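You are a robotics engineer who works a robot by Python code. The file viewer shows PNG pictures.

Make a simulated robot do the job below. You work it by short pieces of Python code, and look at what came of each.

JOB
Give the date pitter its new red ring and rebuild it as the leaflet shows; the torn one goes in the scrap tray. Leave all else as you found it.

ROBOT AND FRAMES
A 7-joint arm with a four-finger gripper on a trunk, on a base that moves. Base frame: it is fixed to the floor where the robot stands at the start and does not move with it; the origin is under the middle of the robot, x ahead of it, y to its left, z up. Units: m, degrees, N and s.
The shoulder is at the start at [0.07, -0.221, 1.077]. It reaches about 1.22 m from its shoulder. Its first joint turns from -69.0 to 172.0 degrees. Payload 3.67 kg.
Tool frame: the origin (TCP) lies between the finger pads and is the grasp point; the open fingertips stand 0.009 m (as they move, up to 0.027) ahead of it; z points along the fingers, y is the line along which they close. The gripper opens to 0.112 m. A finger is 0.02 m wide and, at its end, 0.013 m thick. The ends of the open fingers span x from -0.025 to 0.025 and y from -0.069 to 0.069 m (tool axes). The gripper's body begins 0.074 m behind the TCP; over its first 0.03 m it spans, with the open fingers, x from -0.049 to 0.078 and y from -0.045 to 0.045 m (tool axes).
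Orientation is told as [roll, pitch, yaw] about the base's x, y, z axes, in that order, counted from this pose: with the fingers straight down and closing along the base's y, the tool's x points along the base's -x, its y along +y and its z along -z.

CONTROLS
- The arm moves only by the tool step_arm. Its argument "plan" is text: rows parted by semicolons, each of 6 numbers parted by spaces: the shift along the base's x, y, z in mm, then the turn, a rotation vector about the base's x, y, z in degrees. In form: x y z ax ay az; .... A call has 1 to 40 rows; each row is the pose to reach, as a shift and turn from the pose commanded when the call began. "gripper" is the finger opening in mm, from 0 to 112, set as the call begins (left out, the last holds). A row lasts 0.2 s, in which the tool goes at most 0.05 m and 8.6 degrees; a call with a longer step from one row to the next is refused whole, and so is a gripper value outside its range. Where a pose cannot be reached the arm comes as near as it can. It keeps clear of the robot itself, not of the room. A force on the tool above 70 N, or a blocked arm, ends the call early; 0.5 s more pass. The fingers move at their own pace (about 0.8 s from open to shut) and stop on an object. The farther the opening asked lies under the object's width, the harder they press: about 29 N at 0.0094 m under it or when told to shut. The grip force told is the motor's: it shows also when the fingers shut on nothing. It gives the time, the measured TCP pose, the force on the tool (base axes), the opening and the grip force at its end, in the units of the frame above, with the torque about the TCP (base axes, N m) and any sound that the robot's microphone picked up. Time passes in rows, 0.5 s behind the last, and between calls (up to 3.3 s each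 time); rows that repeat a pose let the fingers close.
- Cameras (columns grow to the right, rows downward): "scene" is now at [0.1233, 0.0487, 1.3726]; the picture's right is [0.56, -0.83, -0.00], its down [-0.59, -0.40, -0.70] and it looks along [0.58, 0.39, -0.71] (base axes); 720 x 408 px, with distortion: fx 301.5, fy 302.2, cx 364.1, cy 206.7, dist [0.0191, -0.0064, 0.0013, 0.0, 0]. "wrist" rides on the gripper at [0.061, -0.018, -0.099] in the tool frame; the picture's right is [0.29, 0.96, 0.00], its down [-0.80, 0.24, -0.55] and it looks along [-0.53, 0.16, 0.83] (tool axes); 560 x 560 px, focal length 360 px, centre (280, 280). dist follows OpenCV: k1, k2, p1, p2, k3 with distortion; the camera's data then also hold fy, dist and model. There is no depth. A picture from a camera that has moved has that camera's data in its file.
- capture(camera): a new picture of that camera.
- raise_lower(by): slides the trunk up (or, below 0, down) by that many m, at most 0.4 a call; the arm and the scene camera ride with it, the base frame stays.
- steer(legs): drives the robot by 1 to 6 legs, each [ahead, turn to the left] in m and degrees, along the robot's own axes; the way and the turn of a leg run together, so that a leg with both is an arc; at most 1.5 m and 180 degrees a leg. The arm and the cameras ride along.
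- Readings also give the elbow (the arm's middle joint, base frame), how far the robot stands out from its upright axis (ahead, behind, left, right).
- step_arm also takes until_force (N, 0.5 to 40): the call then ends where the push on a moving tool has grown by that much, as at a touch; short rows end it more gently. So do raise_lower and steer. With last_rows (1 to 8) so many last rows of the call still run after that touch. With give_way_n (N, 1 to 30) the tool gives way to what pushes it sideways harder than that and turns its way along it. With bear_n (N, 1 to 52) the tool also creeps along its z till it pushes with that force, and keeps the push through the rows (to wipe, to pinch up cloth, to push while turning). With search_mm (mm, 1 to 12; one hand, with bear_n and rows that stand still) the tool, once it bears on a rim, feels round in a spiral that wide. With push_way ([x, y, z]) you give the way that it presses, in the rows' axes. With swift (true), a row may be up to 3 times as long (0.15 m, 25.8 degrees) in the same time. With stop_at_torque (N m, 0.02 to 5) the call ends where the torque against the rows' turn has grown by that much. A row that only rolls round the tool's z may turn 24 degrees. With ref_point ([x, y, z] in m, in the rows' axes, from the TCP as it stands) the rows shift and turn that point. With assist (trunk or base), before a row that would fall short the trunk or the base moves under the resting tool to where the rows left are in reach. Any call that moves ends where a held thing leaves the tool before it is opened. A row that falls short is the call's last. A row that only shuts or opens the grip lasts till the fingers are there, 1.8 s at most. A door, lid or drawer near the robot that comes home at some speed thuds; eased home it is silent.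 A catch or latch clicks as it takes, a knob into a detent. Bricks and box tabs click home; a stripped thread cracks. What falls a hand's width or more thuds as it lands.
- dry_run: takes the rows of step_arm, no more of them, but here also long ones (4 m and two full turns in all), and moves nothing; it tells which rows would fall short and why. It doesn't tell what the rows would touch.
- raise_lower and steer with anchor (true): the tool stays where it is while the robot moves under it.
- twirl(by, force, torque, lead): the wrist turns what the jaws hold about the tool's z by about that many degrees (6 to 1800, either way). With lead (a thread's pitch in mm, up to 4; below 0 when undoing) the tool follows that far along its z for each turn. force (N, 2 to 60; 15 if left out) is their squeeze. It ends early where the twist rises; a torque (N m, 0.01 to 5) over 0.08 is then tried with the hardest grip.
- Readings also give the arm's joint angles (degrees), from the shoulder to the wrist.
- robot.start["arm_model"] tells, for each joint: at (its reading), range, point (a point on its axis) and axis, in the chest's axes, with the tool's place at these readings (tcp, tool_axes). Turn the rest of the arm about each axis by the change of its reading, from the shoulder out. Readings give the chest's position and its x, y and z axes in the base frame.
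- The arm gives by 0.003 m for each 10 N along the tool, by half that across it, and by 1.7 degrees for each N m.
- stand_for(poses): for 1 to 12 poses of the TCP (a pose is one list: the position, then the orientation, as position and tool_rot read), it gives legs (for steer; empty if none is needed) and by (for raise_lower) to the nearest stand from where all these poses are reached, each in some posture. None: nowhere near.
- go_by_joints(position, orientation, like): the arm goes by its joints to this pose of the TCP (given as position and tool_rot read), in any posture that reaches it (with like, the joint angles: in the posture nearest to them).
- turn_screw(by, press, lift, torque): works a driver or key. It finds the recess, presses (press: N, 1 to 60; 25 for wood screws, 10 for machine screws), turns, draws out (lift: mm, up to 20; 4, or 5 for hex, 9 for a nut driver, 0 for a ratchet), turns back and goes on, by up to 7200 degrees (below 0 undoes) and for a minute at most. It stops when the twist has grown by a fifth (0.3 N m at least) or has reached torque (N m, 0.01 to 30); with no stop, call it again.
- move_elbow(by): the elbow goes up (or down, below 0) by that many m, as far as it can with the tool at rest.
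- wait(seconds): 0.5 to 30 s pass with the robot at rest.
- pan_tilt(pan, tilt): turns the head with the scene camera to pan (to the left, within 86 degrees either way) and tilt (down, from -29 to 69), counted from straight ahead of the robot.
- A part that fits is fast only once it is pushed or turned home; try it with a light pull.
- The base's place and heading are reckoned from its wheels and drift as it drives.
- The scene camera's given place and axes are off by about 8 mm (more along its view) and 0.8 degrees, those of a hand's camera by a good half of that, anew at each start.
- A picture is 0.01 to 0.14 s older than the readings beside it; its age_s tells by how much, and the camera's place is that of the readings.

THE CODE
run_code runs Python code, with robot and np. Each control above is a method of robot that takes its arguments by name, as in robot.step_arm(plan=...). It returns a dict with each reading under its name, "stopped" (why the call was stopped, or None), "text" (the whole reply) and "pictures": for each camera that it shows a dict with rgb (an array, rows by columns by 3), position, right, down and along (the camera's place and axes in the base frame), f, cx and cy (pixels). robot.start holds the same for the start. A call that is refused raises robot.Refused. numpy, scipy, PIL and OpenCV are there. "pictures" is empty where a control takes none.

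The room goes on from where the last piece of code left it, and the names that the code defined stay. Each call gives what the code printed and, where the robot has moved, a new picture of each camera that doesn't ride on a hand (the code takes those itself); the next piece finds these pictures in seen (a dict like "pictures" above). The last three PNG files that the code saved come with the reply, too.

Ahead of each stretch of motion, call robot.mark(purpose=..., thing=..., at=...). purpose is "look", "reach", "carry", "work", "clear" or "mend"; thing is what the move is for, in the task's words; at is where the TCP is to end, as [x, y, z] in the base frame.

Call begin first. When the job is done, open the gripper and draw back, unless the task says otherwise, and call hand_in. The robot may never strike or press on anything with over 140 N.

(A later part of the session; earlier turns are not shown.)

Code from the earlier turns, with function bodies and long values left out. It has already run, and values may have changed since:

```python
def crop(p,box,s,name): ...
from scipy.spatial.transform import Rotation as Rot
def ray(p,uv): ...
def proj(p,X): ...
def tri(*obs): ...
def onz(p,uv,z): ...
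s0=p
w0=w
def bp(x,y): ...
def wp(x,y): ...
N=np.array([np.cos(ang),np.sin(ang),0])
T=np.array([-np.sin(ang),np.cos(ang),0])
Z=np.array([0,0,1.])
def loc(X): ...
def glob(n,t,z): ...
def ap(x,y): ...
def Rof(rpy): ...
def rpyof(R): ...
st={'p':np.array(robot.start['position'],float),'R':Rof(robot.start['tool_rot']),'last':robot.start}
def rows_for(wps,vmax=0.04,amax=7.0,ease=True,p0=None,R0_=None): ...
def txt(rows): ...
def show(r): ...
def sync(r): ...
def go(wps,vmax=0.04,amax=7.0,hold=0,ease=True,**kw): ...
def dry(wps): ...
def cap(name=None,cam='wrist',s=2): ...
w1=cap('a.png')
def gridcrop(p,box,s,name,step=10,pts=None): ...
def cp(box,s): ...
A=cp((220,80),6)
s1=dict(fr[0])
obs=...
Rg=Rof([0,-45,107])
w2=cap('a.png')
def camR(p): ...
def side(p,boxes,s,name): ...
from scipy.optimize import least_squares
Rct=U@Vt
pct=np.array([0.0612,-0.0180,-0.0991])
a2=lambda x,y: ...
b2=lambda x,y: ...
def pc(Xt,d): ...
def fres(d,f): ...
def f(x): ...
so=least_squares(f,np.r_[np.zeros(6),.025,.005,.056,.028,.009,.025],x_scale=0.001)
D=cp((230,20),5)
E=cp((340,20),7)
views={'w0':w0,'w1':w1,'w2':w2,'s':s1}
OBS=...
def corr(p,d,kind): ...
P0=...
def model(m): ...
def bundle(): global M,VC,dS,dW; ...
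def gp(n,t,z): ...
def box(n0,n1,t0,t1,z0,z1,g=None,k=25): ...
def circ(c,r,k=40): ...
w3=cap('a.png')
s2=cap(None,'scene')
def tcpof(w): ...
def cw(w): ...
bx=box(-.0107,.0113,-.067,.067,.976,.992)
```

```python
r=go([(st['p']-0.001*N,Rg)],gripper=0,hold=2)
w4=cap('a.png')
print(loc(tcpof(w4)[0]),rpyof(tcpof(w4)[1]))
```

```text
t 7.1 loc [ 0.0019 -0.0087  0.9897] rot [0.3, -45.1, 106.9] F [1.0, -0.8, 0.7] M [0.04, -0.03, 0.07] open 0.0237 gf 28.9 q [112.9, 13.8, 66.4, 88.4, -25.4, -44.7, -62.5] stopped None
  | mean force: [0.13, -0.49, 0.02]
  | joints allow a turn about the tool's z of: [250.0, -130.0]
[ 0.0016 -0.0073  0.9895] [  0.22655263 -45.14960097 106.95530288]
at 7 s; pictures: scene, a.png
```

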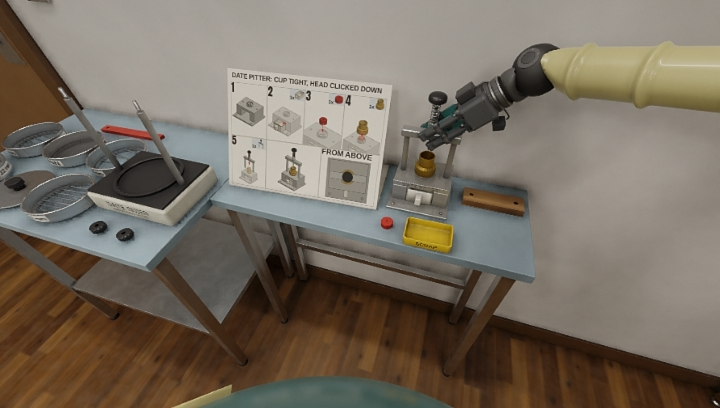

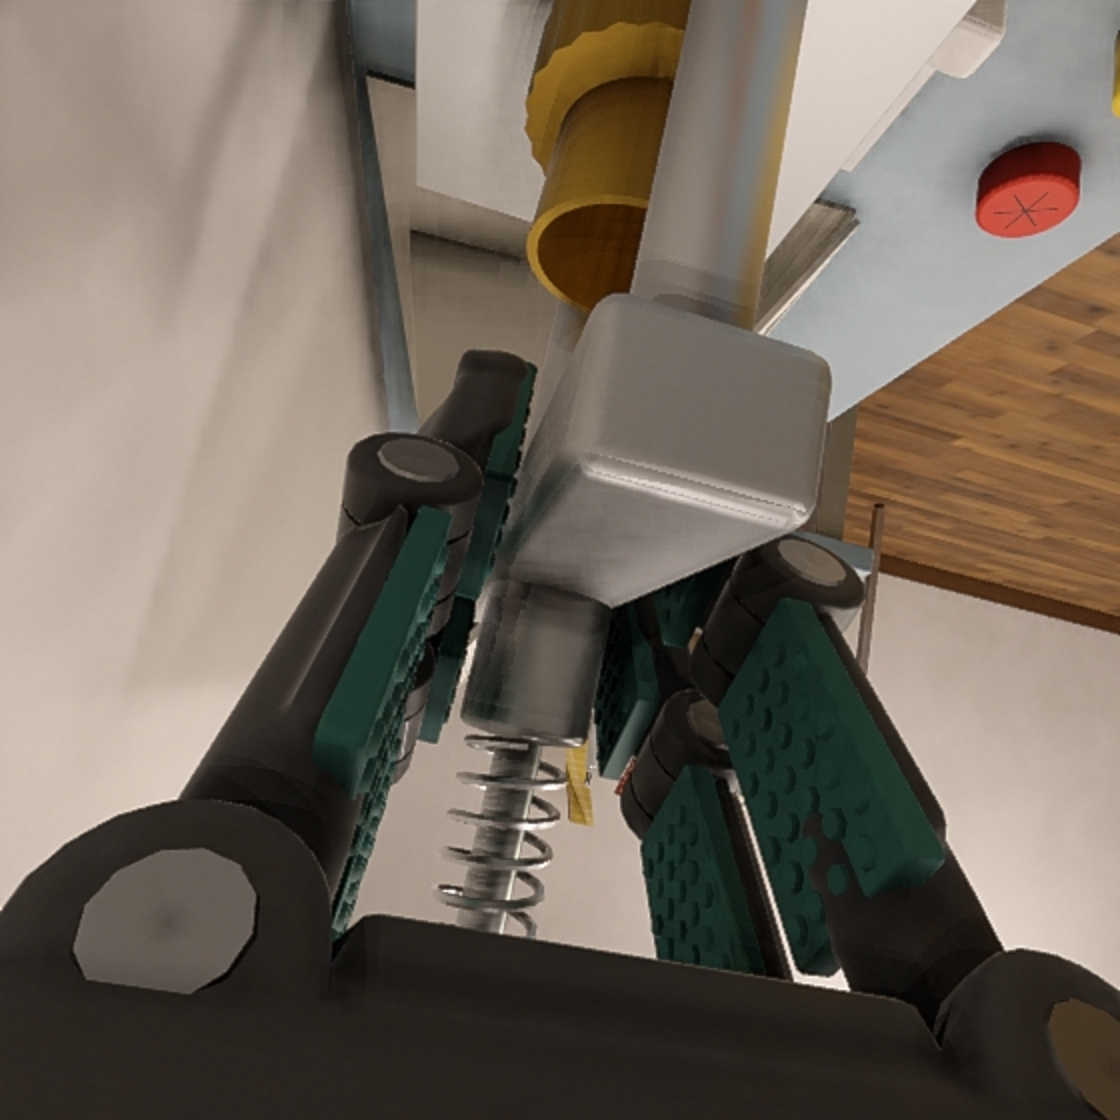

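```python
seat_cmd=st['p'].copy()
robot.mark(purpose='work',thing="the date pitter's head",at=list(seat_cmd+0.04*Z))
r=go([(seat_cmd+0.04*Z,Rg)],vmax=0.005,until_force=40)
w5=cap('a.png')
s2=cap(None,'scene'); crop(s2,(360,20,600,240),5,'b.png')
print(loc(tcpof(w5)[0]),rpyof(tcpof(w5)[1]))
```

```text
t 9.4 loc [ 4.0000e-04 -8.8000e-03  1.0293e+00] rot [0.1, -44.9, 106.9] F [0.4, 0.6, -3.9] M [0.01, -0.04, -0.03] open 0.0237 gf 28.5 q [115.3, 13.9, 67.6, 87.7, -24.8, -47.2, -61.0] stopped None
  | joints allow a turn about the tool's z of: [250.0, -130.0]
  | heard: pop
[ 0.0012 -0.009   1.0306] [ 4.51585226e-02 -4.48142279e+01  1.06991707e+02]
at 9 s; pictures: scene, a.png, b.png
```

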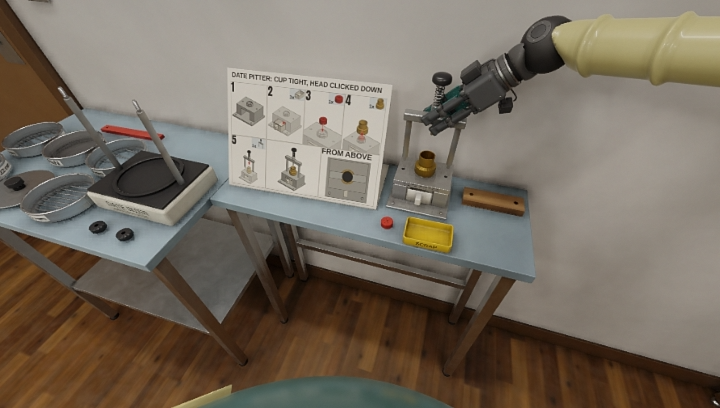

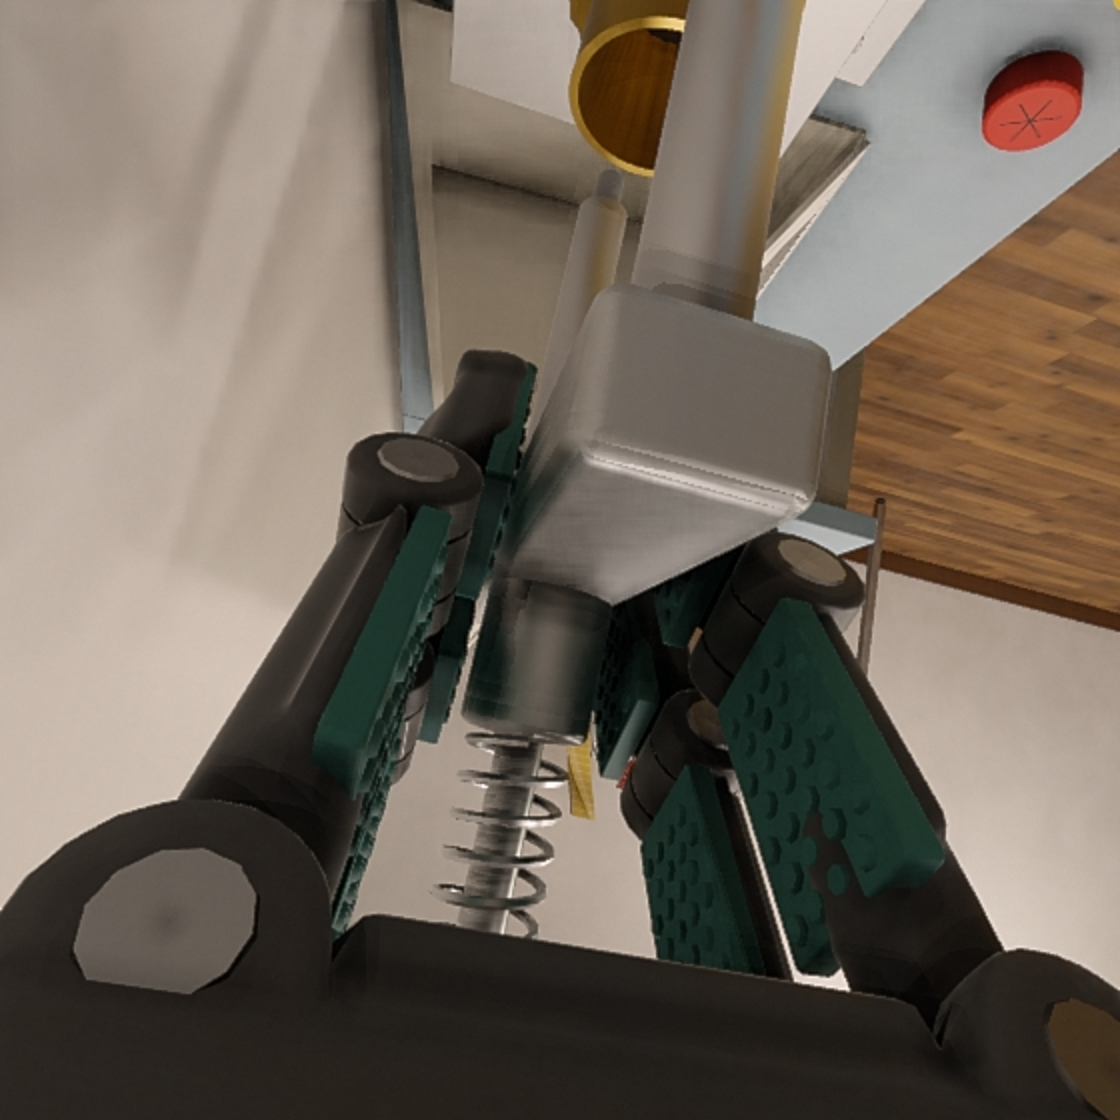

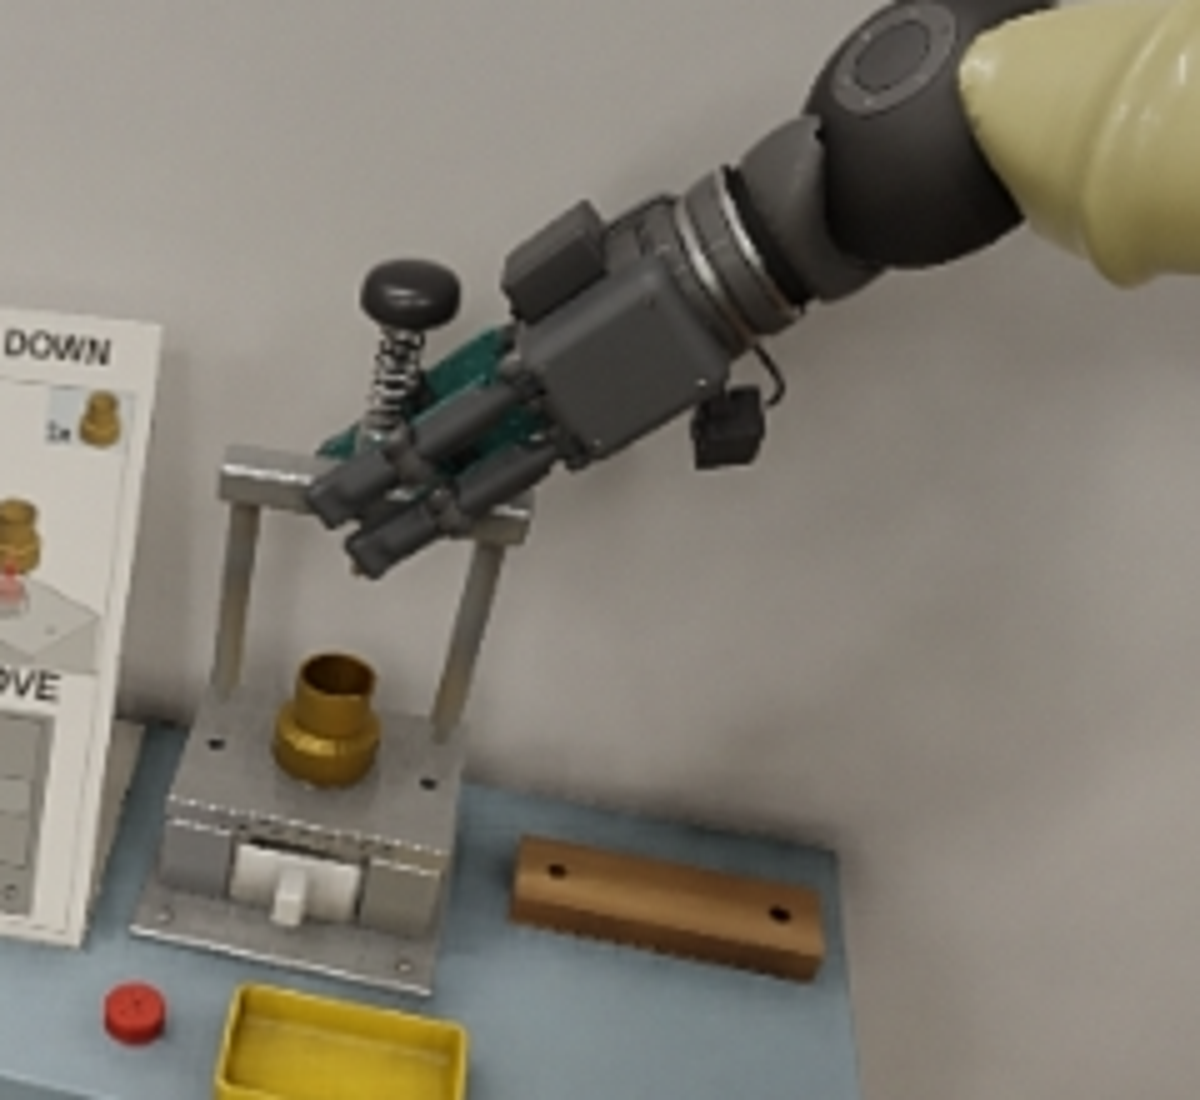

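```python
def capavg(cam='scene',n=6):
    fr=[robot.capture(camera=cam)['pictures'][cam] for i in range(n)]
    s=dict(fr[0]); s['rgb']=np.mean([f['rgb'] for f in fr],0).round().astype(np.uint8); return s
def blob(p,uv,r=4,dark=True):
    u,v=int(round(uv[0])),int(round(uv[1])); g=p['rgb'][v-r:v+r+1,u-r:u+r+1].astype(float).mean(2)
    bg=np.median(np.r_[g[0],g[-1],g[:,0],g[:,-1]]); w=np.clip((bg-g) if dark else (g-bg),0,None); w=np.clip(w-0.25*w.max(),0,None)
    yy,xx=np.mgrid[v-r:v+r+1,u-r:u+r+1]; return np.array([(w*xx).sum()/w.sum(),(w*yy).sum()/w.sum()])
s5=capavg()
pts=model(M)
for k in ['baseL','baseR','holeL','holeR']:
    uv=proj(corr(s5,dS,'s'),pts[k]); print(k,uv.round(2),blob(s5,uv).round(2))
print(s5['position'],s1['position'],s5['along'],s1['along'])
for k,w in [('holeL','w1'),('holeR','w0'),('holeR','w1')]:
    uv=proj(VC[w],pts[k]); print(k,w,uv.round(2),blob(views[w],uv,8).round(2) if uv[1]>8 else None)
gridcrop(s5,(390,130,530,215),9,'a.png')
gridcrop(w5,(260,60,340,160),10,'b.png')
gridcrop(w1,(120,0,200,30),10,'c.png',pts=proj(VC['w1'],circ(pts['holeR'],.0045)))
```

```text
baseL [403.11 168.02] [402.75 168.37]
baseR [445.37 175.86] [445.19 176.33]
holeL [471.16 193.81] [470.98 193.59]
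holeR [515.44 202.25] [515.46 202.35]
[0.1237 0.049  1.3723] [0.1232 0.0488 1.3732] [ 0.5805  0.3898 -0.7149] [ 0.5808  0.3899 -0.7146]
holeL w1 [242.94 106.32] [242.94 106.37]
holeR w0 [387.74 270.25] [387.94 270.32]
holeR w1 [158.96  -6.86] None
at 9 s; pictures: a.png, b.png, c.png
```

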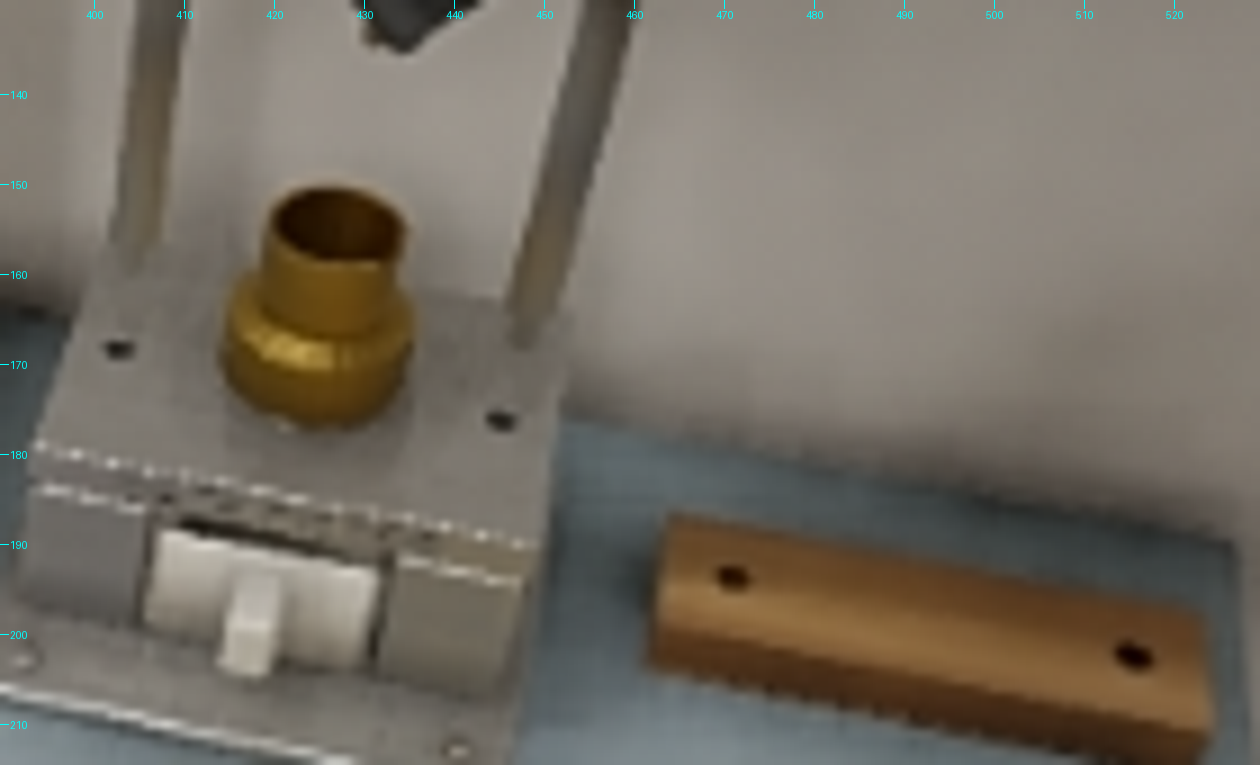

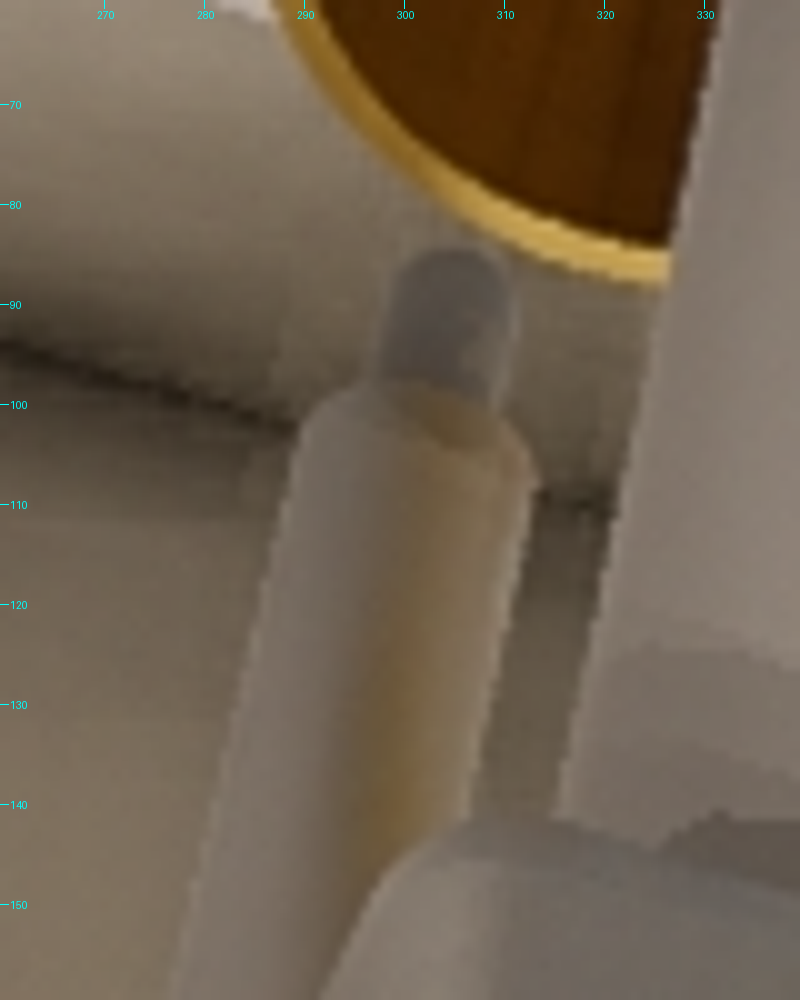

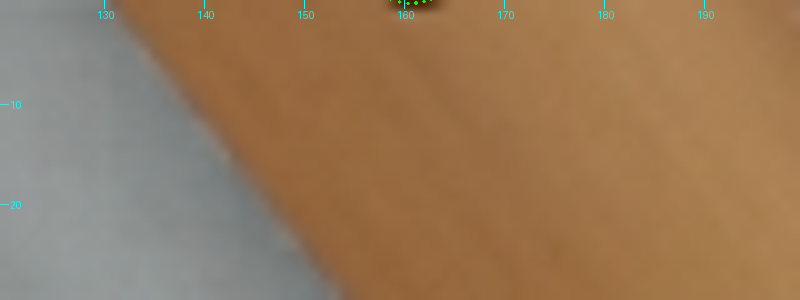

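```python
from scipy.ndimage import map_coordinates, gaussian_filter
views.update(w3=w3,w4=w4,w5=w5)
sAvg=dict(s1)
for k in ['position','right','down','along']: sAvg[k]=np.mean([s[k] for s in (s0,s1,s5,s2)],0)
views['s']=sAvg
OBS=[o for o in OBS if not(o[0].startswith('hole'))]
for k in ['baseL','baseR','holeL','holeR']: OBS.append((k,'s',blob(s5,proj(corr(s5,dS,'s'),pts[k])),.2))
OBS+=[('holeL','w1',(242.94,106.37),.3),('holeR','w0',(387.94,270.32),.3),('holeR','w1',(159.4,-6.6),1.0)]
h=lambda x,y:((x+.5)/2-.5,(y+.5)/2-.5)
OBS+=[('ring','w3',h(1031,210),.6),('ring','w4',h(1025,211),.6),('ring','w5',h(1029,120),.6),('topBL','w2',h(444,146),.7),('topBL','w3',h(419,185),.7),('topBL','w4',h(416,185),.7),('topBL','w5',h(451,82),.7),('plateFL','w5',h(859,86),.8)]
bundle()
def edge_off(p,uv,nrm,k=4):
    g=gaussian_filter(p['rgb'].astype(float),(0.7,0.7,0)); s=np.arange(-k,k+.01,.25); out=[];sc=[]
    for q,n in zip(uv,nrm):
        xy=q+s[:,None]*n; v=np.stack([map_coordinates(g[...,c],[xy[:,1],xy[:,0]],order=1,mode='nearest') for c in range(3)],1)
        d=np.linalg.norm(np.gradient(v,axis=0),axis=1); i=np.argmax(d); lo,hi=max(i-4,0),min(i+5,len(s)); ww=np.clip(d[lo:hi]-.5*d[i],0,None)
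        out.append((s[lo:hi]*ww).sum()/ww.sum()); sc.append(d[i]*4)
    return np.array(out),np.array(sc)
def head_edges(campos):
    E=[]
    def seg(a,b,k=8):
        a,b=np.array(a),np.array(b)
        for u in np.linspace(0,1,k): E.append((a+(b-a)*u,(b-a)/np.linalg.norm(b-a)))
    def cyl(n,t,r,z0,z1,sides=(1,-1)):
        c=np.array([n,t]); d=campos[:2]-c; L=np.linalg.norm(d); d/=L; pr=np.array([-d[1],d[0]])
        for s_ in sides:
            q=c+r*(r/L*d+s_*np.sqrt(1-(r/L)**2)*pr); seg([*q,z0],[*q,z1])
    seg([-.007,-.0665,-.0075],[.007,-.0665,-.0075]); seg([-.011,-.066,-.004],[-.011,-.066,.004]); seg([-.0105,-.06,.0077],[-.0105,-.035,.0077])
    cyl(0,-.055,.0065,-.045,-.02); cyl(0,0,.01,.014,.026); 
    return E
def head_pose(w,Xh,Rh,bias=None):
    # Xh,Rh: head frame (bar centre) in base
    p=cw(w); cam=Rh.T@(p['position']-Xh); Eg=head_edges(cam)
    Pp=np.array([e[0] for e in Eg]);Dd=np.array([e[1] for e in Eg])
    uv=proj(p,Xh+Pp@Rh.T); tg=proj(p,Xh+(Pp+Dd*.001)@Rh.T)-uv; tg/=np.linalg.norm(tg,axis=1)[:,None]; nr=np.c_[-tg[:,1],tg[:,0]]
    off,sc=edge_off(w,uv,nr,5); return p,Pp,uv,nr,off,sc
RL=np.array([N,T,Z]).T
Xh0=gp(0,0,M['zt']+.113); 
X4,R4=tcpof(w4); X5,R5=tcpof(w5)
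p4,Pp,uv,nr,off,sc=head_pose(w4,Xh0,RL); print(off.reshape(-1,8).round(1))
Xh5=X5+R5@R4.T@(Xh0-X4); Rh5=R5@R4.T@RL
p5,Pp,uv5,nr,off5,sc=head_pose(w5,Xh5-0.0006*Z,Rh5); print(off5.reshape(-1,8).round(1))
tip=[Xh5+Rh5@np.array([0,.055,z]) for z in(-.113,-.118,-.123,-.128)]
gridcrop(w5,(220,0,430,390),3,'a.png',pts=np.r_[uv5,proj(p5,tip)])
print(proj(p5,tip))
```

```text
dW [ 4.4 -1.3  1.1] [0.36 0.27 0.42] dS [ 1.8  1.6 -4.4] [-0.17  0.25 -0.08]
{'cn': (0.17, 0.6), 'ct': (0.34, 1.3), 'yaw': (-0.04, 0.2), 'zt': (870.47, 1.3), 'a': (50.05, 0.6), 'a2': (54.03, 0.8), 'b': (69.72, 0.4), 'pa': (84.71, 0.7), 'pb': (77.23, 0.5), 'zp': (807.2, 1.6), 'sa': (70.57, 0.7), 'sb': (61.78, 0.5), 'zs': (809.44, 1.7), 'zc': (924.68, 1.4), 'zk': (1070.85, 0.8), 'hn': (9.34, 1.1), 'ht': (-184.41, 1.1), 'hyaw': (0.08, 0.4), 'hs': (54.67, 0.3), 'zh': (821.51, 2.0), 'rn': (-140.83, 0.9), 'rt': (60.87, 1.2), 'zr': (815.71, 1.5)}
[('plateFR', 'w0', [1.2, 0.6])]
[[0.2, 0.0, 0.1], [-0.3, 0.1, 0.1], [0.5, -0.2, -0.1], [0.1, 0.1, -0.4], [-0.6, -0.1, 0.3], [-0.0, 0.1, 0.1]]
[[ 3.3  2.8  2.5  3.1  4.1  3.7  4.4  3.8]
 [ 4.9  2.4  4.7  4.7  4.7  4.6  4.7  4.8]
 [ 4.6  4.1  4.   3.8  3.5  3.3  3.1  2.9]
 [-3.1  0.  -0.6  3.2 -0.3 -0.9 -4.7  2.5]
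 [ 4.5  4.5  4.5  4.5  4.5  4.8  4.5  4.6]
 [ 4.6 -1.7 -1.6 -1.6  4.6  2.8  3.1  3.4]
 [ 2.1  1.9  1.9  2.1  2.   1.9  1.9  1.5]]
[[ 4.6  4.7  4.6  4.7  4.6  4.4  4.9  4.7]
 [ 4.6  4.7  4.6  4.7  4.7  4.8  4.9  4.8]
 [ 3.5  5.   4.4  4.7  4.6  4.6  4.1  3.8]
 [ 1.1 -0.1  0.7 -0.3  2.  -1.5  4.5  4.8]
 [ 4.8 -2.2  3.8  4.7  4.7 -1.1  2.9  4.9]
 [-2.2 -2.1 -1.4 -1.6  3.6 -0.5  3.6  4.5]
 [ 2.4  0.4 -3.5  1.7 -1.3  1.1  0.9  2.9]]
[[302.96390928 105.74187303]
 [304.57909041  98.31452969]
 [306.17762328  90.96374266]
 [307.75976398  83.68833436]]
at 9 s; pictures: a.png
```

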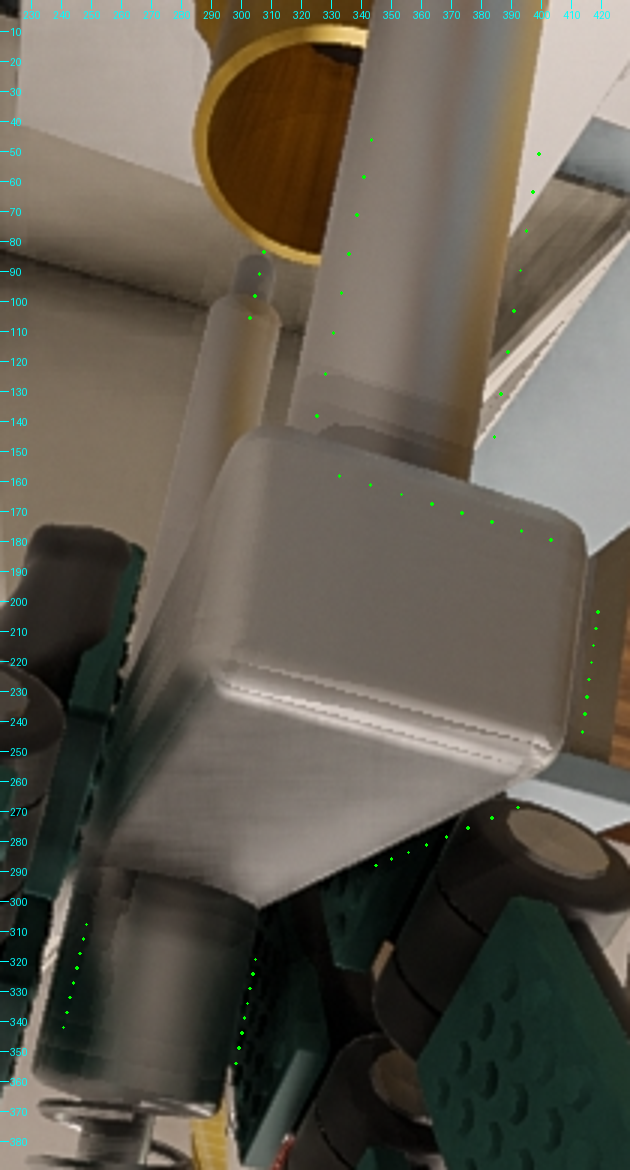

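```python
dRest=(M['hn']-M['cn'])*N+(M['ht']-M['ct'])*T+(M['zh']-M['zt'])*Z
rest_cmd=seat_cmd+dRest
robot.mark(purpose='carry',thing="the date pitter's head, to its wooden rest",at=list(rest_cmd))
r=go([(seat_cmd+0.078*Z-0.008*T,Rg),(seat_cmd+0.092*Z-0.04*T,Rg),(seat_cmd+0.088*Z-0.09*T+0.004*N,Rg),(seat_cmd+0.06*Z-0.15*T+0.008*N,Rg),(rest_cmd+0.06*Z,Rg),(rest_cmd+0.024*Z,Rg)],vmax=0.03)
w6=cap('a.png')
s6=capavg(); gridcrop(s6,(450,130,560,225),10,'b.png')
print(loc(st['p']),loc(tcpof(w6)[0]),rpyof(tcpof(w6)[1]))
```

```text
t 12.1 loc [ 0.0113 -0.1946  0.9643] rot [0.1, -44.9, 106.9] F [0.1, 0.2, -3.6] M [-0.02, -0.02, 0.02] open 0.0237 gf 29.0 q [109.8, 27.6, 65.6, 87.6, -27.8, -54.6, -72.1] stopped None
  | joints allow a turn about the tool's z of: [300.0, -120.0]
[ 0.0097 -0.1937  0.966 ] [ 0.0109 -0.1939  0.965 ] [ 6.21362571e-02 -4.47895645e+01  1.06982416e+02]
at 12 s; pictures: scene, a.png, b.png
```

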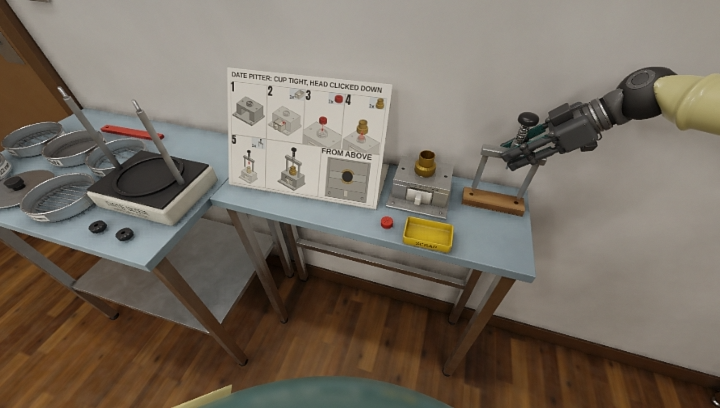

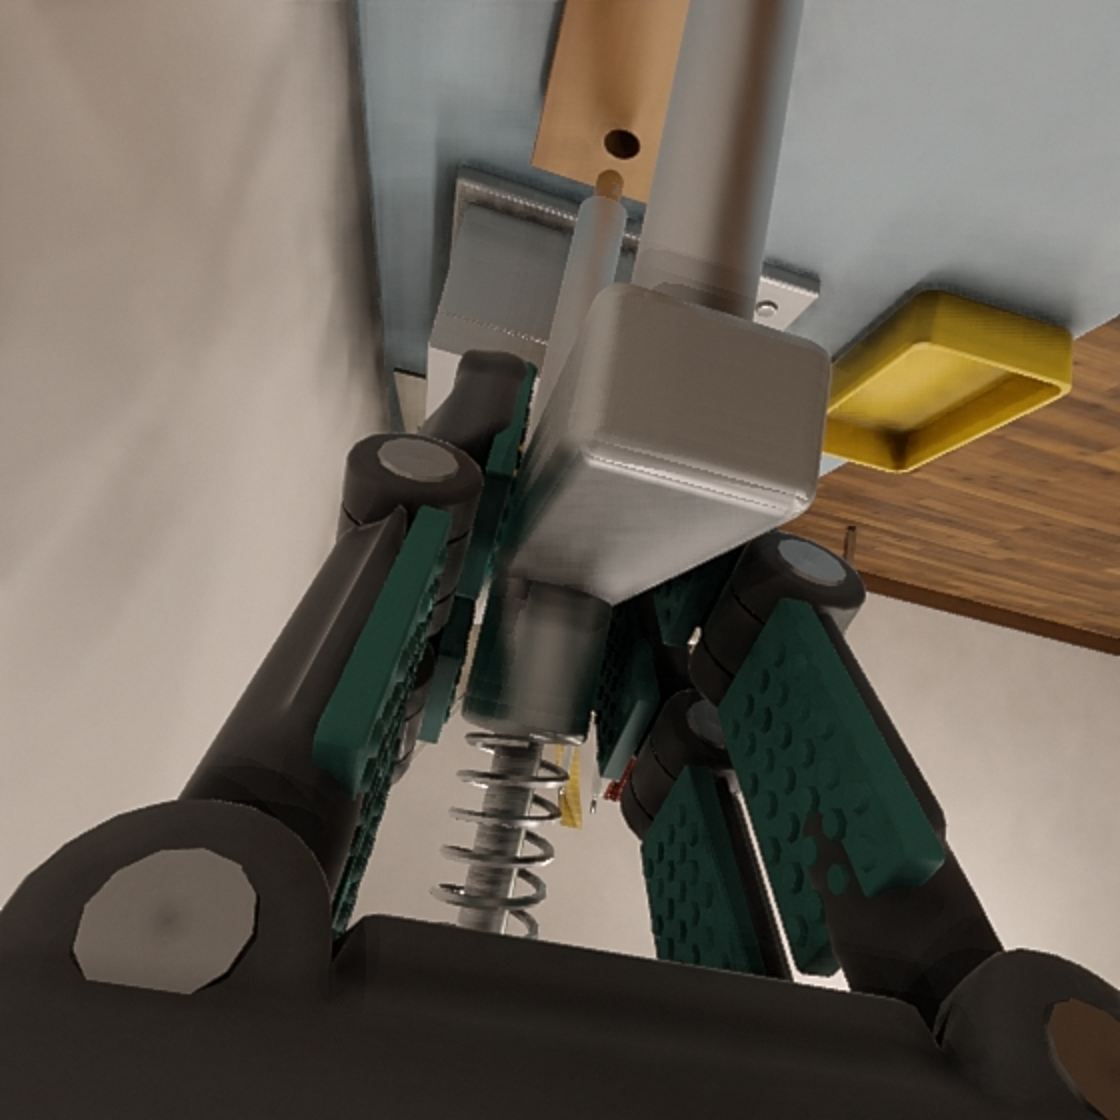

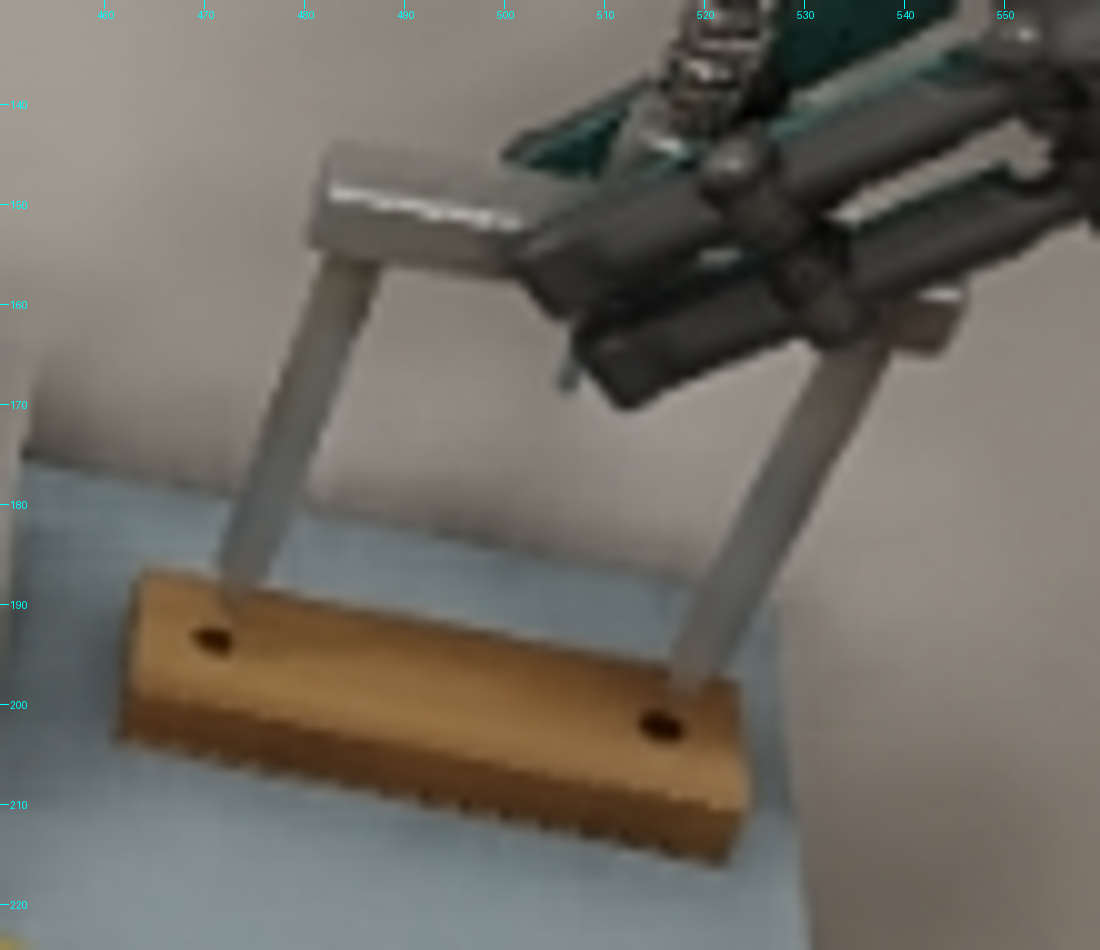

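```python
hu=blob(w6,(310.5,71.5),13); print(hu)
views['w6']=w6; OBS+=[('holeL','w6',hu,.3),('screwR','w6',h(767,308),.6)]
bundle(); pts=model(M)
def legline(p,Xb,z0,z1,rad=.0065):
    # measured offset (px) of a vertical cylinder's axis from the line through Xb
    zs=np.linspace(z0,z1,12); P=np.array([[Xb[0],Xb[1],z] for z in zs]); uv=proj(p,P); tg=proj(p,P+.001*Z)-uv; tg/=np.linalg.norm(tg,axis=1)[:,None]; nr=np.c_[-tg[:,1],tg[:,0]]
    dep=(P-p['position'])@p['along']; rp=rad*p['f']/dep
    o1,_=edge_off(p,uv+nr*rp[:,None],nr,2); o2,_=edge_off(p,uv-nr*rp[:,None],nr,2)
    return ((o1+o2)/2*dep/p['f']*1000).round(1),nr[0].round(2)
S6=dict(VC['s']);S6['rgb']=s6['rgb'];S1=dict(VC['s']);S1['rgb']=s1['rgb']
for k in('holeL','holeR'): print(k,legline(S6,pts[k],.855,.93))
for k in('baseL','baseR'): print(k,legline(S1,pts[k],.885,.96))
L=np.array([pts[k]+z*Z for k in('holeL','holeR') for z in np.arange(0,.13,.006)])
gridcrop(S6,(450,130,560,225),10,'b.png',pts=proj(S6,L))
gridcrop(w6,(260,40,360,160),9,'a.png',pts=proj(VC['w6'],L))
```

```text
[310.76293503  71.60715123]
dW [ 4.4 -1.2  0.9] [0.41 0.3  0.45] dS [ 2.4  1.1 -3.8] [-0.13  0.35 -0.08]
{'cn': (0.15, 0.6), 'ct': (0.37, 1.1), 'yaw': (-0.06, 0.2), 'zt': (870.0, 1.2), 'a': (50.03, 0.6), 'a2': (54.2, 0.7), 'b': (69.84, 0.4), 'pa': (84.74, 0.7), 'pb': (77.32, 0.5), 'zp': (806.63, 1.4), 'sa': (70.64, 0.7), 'sb': (61.9, 0.4), 'zs': (808.87, 1.4), 'zc': (924.31, 1.3), 'zk': (1070.7, 0.8), 'hn': (9.74, 0.7), 'ht': (-184.47, 1.0), 'hyaw': (0.06, 0.4), 'hs': (54.74, 0.3), 'zh': (820.23, 1.3), 'rn': (-140.92, 0.9), 'rt': (60.98, 1.2), 'zr': (815.24, 1.4)}
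[('plateFR', 'w0', [1.2, 0.6])]
[[0.2, -0.1, 0.1], [-0.4, 0.1, 0.1], [0.5, -0.3, -0.2], [0.1, 0.0, -0.5], [-0.6, -0.2, 0.2], [-0.0, 0.0, 0.0], [0.0, 0.3, 0.2]]
holeL (array([0. , 0.5, 0.3, 0.6, 0.7, 0.6, 0.6, 0.7, 0.7, 0.7, 1. , 1.4]), array([0.94, 0.33]))
holeR (array([1.2, 1. , 1. , 1.3, 1.4, 1.5, 1.5, 1.4, 1.3, 1.3, 1.7, 1.9]), array([0.89, 0.45]))
baseL (array([-1.4, -1.2, -0.5,  0.4,  0. , -0.1,  0.3,  0.2, -0.1,  0.2, -0. ,
       -0.2]), array([0.99, 0.11]))
baseR (array([ 1.8, -2.1, -1.3, -0.4, -0. ,  0.6,  0.2,  0.5,  0.6,  0.5,  0.4,
        0.2]), array([0.97, 0.24]))
at 12 s; pictures: b.png, a.png
```

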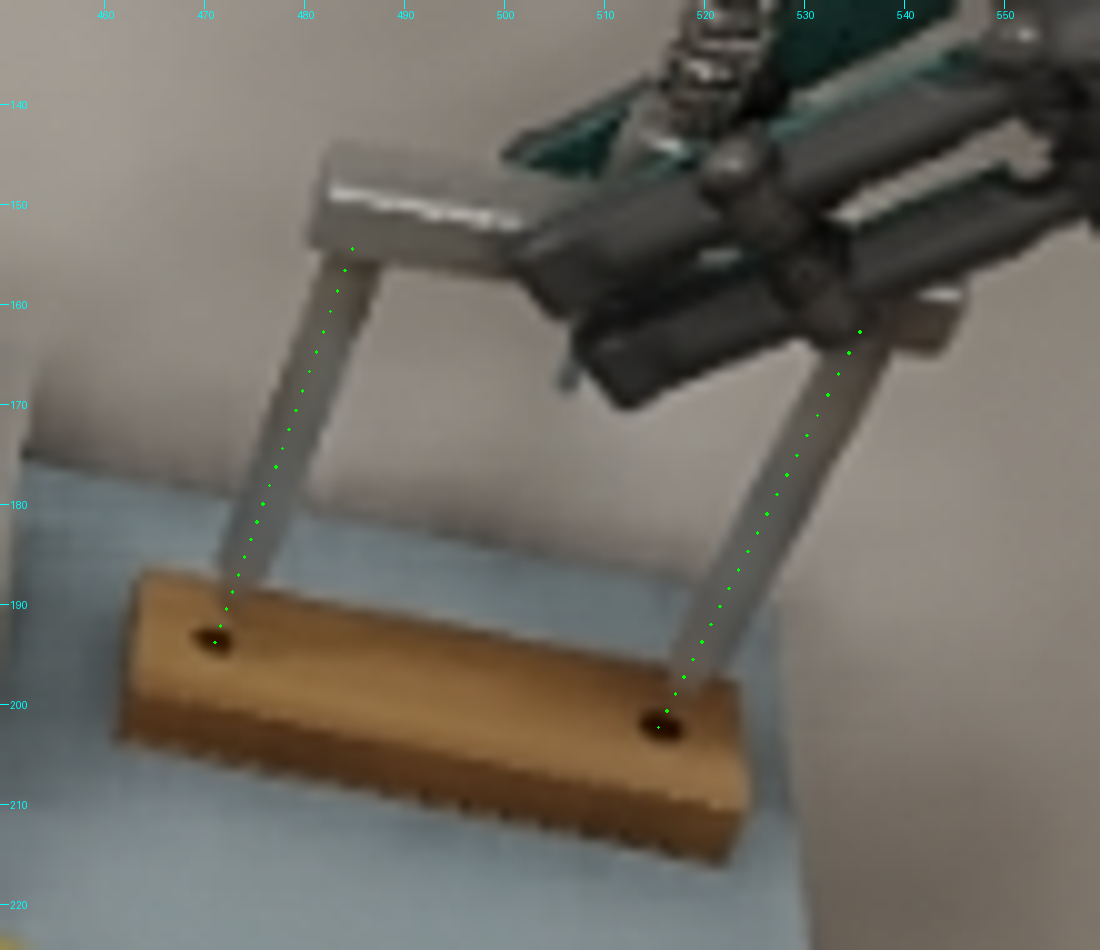

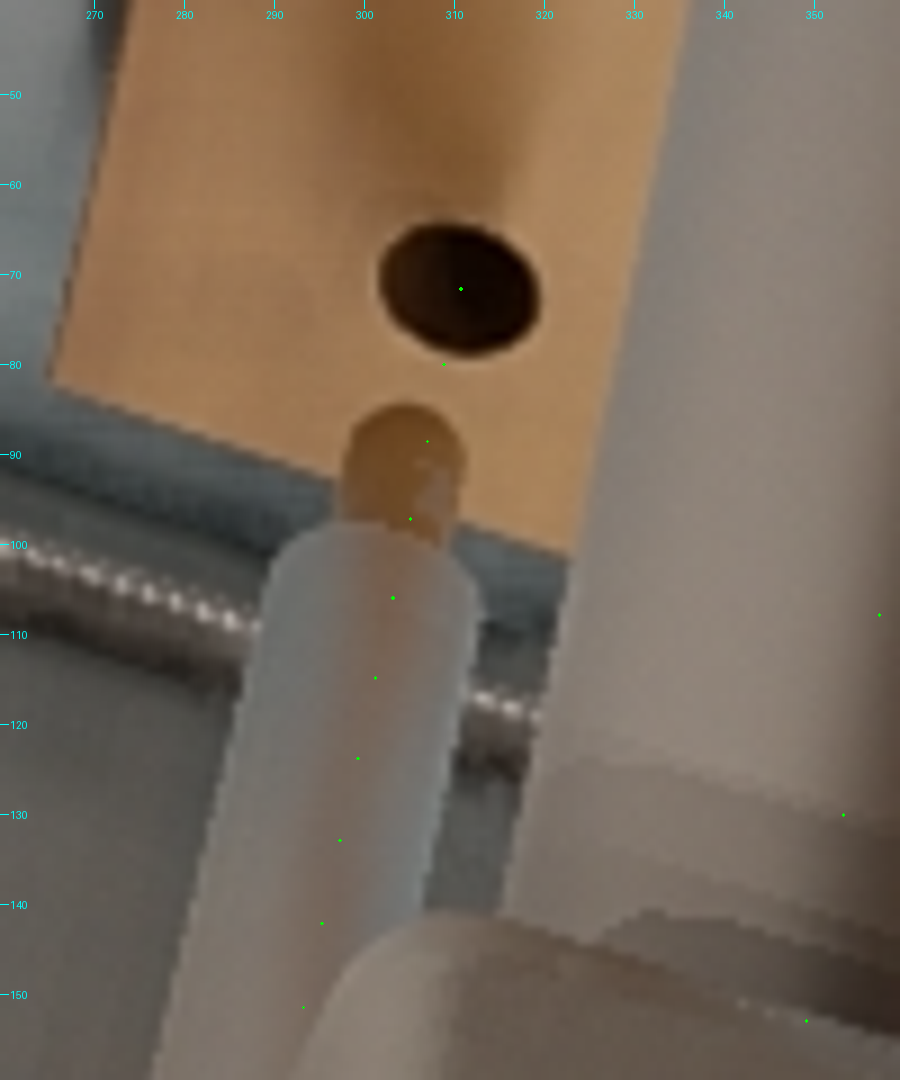

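```python
p_=st['p']-0.0011*N+0.0006*T
rest_xy=p_.copy()
r=go([(p_-0.006*Z,Rg),(p_-0.028*Z,Rg)],vmax=0.004,until_force=5)
w7=cap('a.png')
s7=capavg(); gridcrop(s7,(450,130,560,225),10,'b.png')
print(loc(tcpof(w7)[0]),rpyof(tcpof(w7)[1]))
```

```text
t 14.1 loc [ 0.0081 -0.1926  0.9402] rot [-0.1, -44.8, 107.1] F [-0.1, -1.0, 1.5] M [0.0, 0.03, 0.02] open 0.0237 gf 28.9 q [108.6, 27.5, 64.7, 88.3, -28.4, -52.9, -72.9] stopped None
  | joints allow a turn about the tool's z of: [300.0, -120.0]
[ 0.009  -0.1925  0.9416] [-1.06908738e-01 -4.46533603e+01  1.07037106e+02]
at 14 s; pictures: scene, a.png, b.png
```

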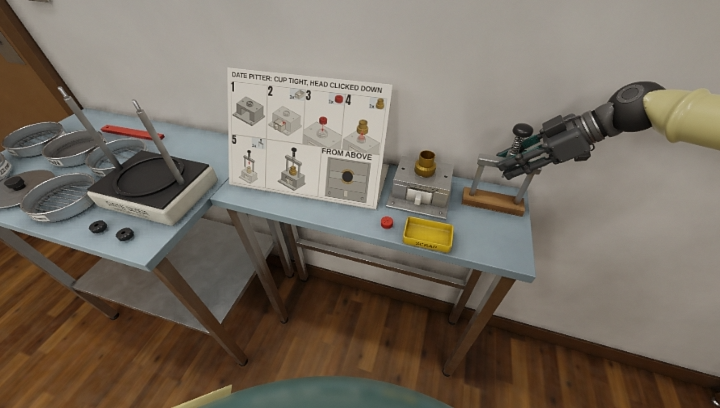

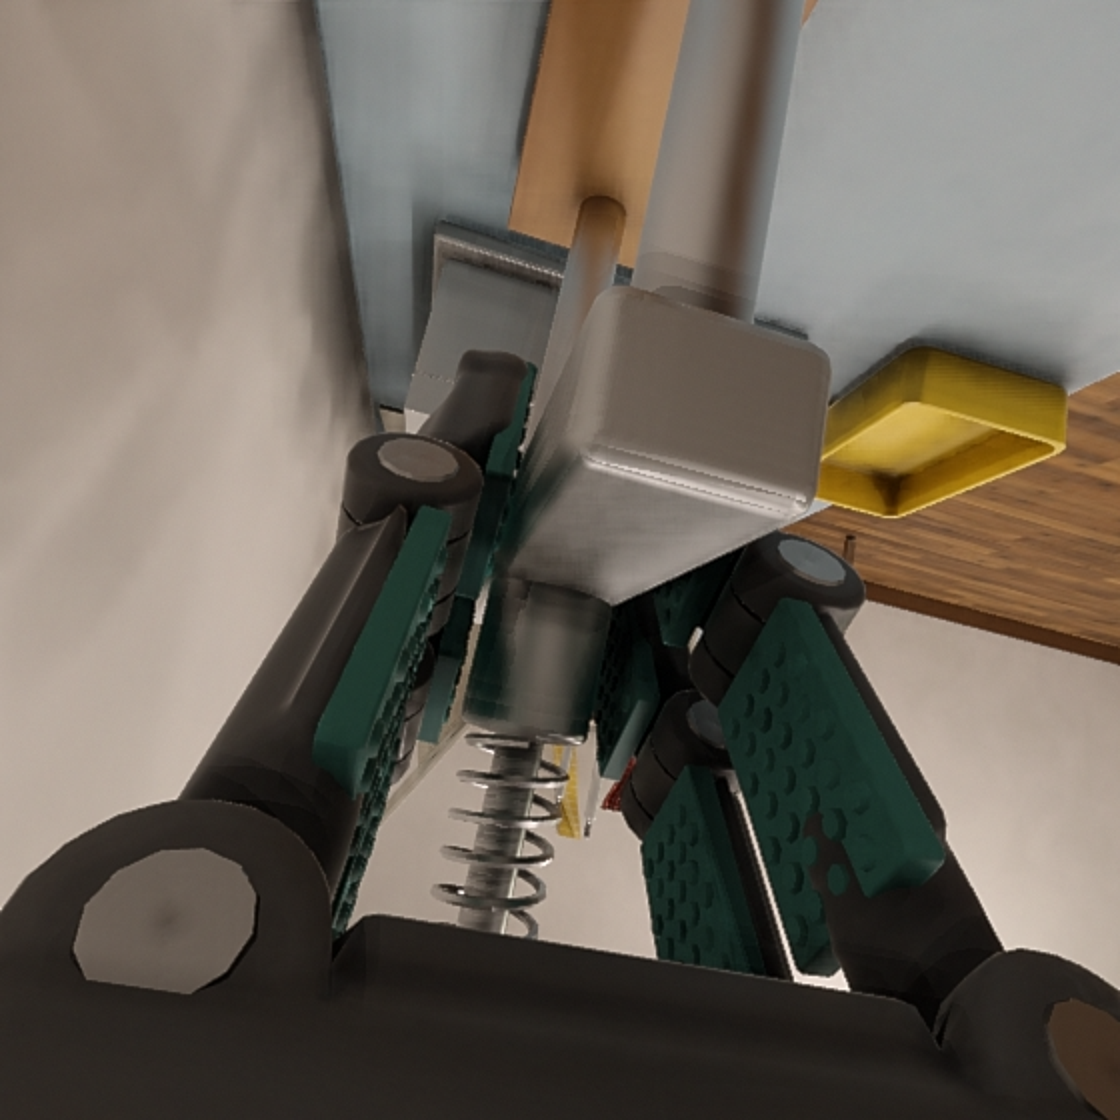

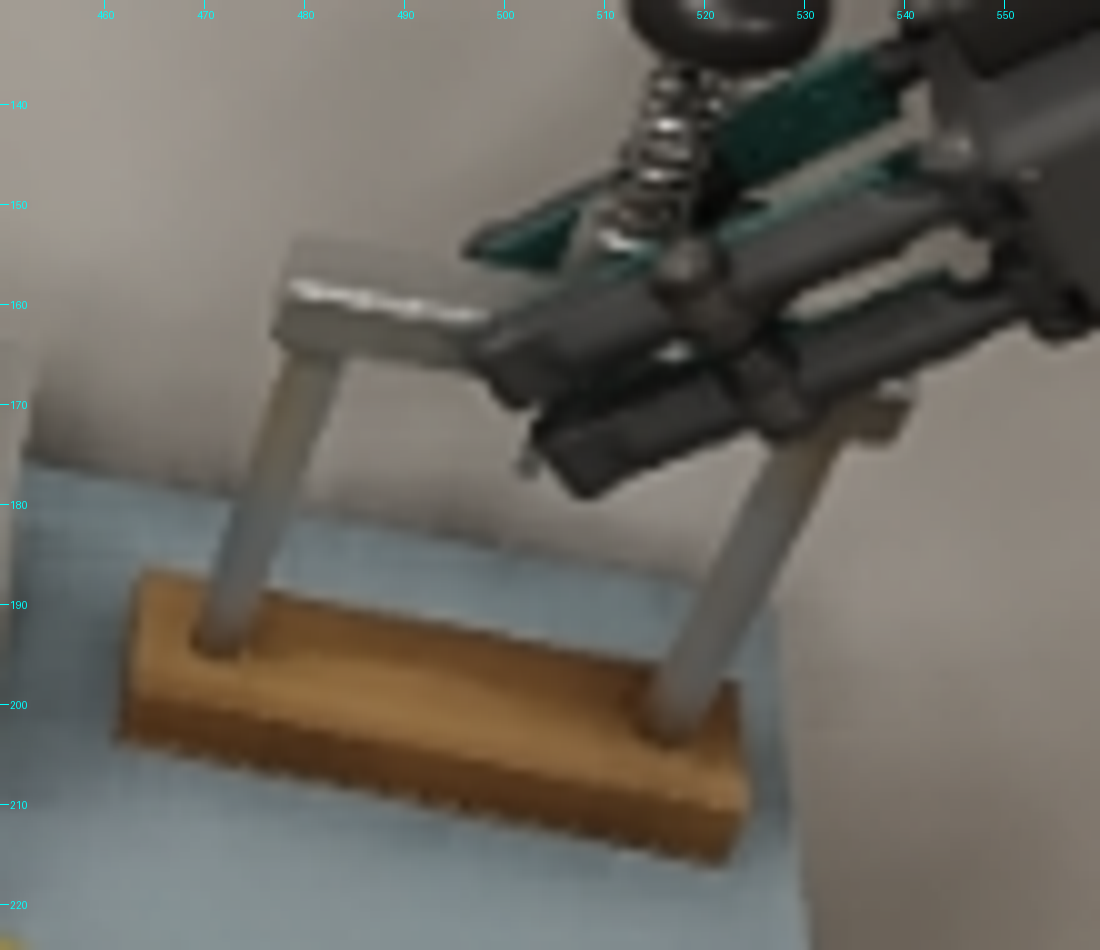

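```python
rest_seat=st['p'].copy()
zt_=Rg[:,2]
robot.mark(purpose='clear',thing="the date pitter's head",at=list(rest_seat+0.002*Z-0.075*zt_))
rows=[np.r_[0,0,1.5,0,0,0],np.r_[0,0,1.5,0,0,0]]
for d in (8,30,58,75): rows.append(np.r_[-d*zt_+1.5*Z,0,0,0])
r=robot.step_arm(plan=txt(rows),gripper=62); st['p']=st['p']+rows[-1][:3]/1000; st['last']=r; show(r)
w8=cap('a.png')
s8=capavg(); gridcrop(s8,(380,80,600,260),5,'b.png')
```

```text
t 15.7 loc [ 0.0085 -0.2449  0.991 ] rot [0.1, -45.2, 106.9] F [-0.1, 0.4, 0.2] M [0.0, -0.03, 0.02] open 0.0616 gf 0.1 q [111.3, 31.1, 65.4, 86.6, -26.5, -59.0, -74.3] stopped None
  | joints allow a turn about the tool's z of: [300.0, -110.0]
at 16 s; pictures: scene, a.png, b.png
```

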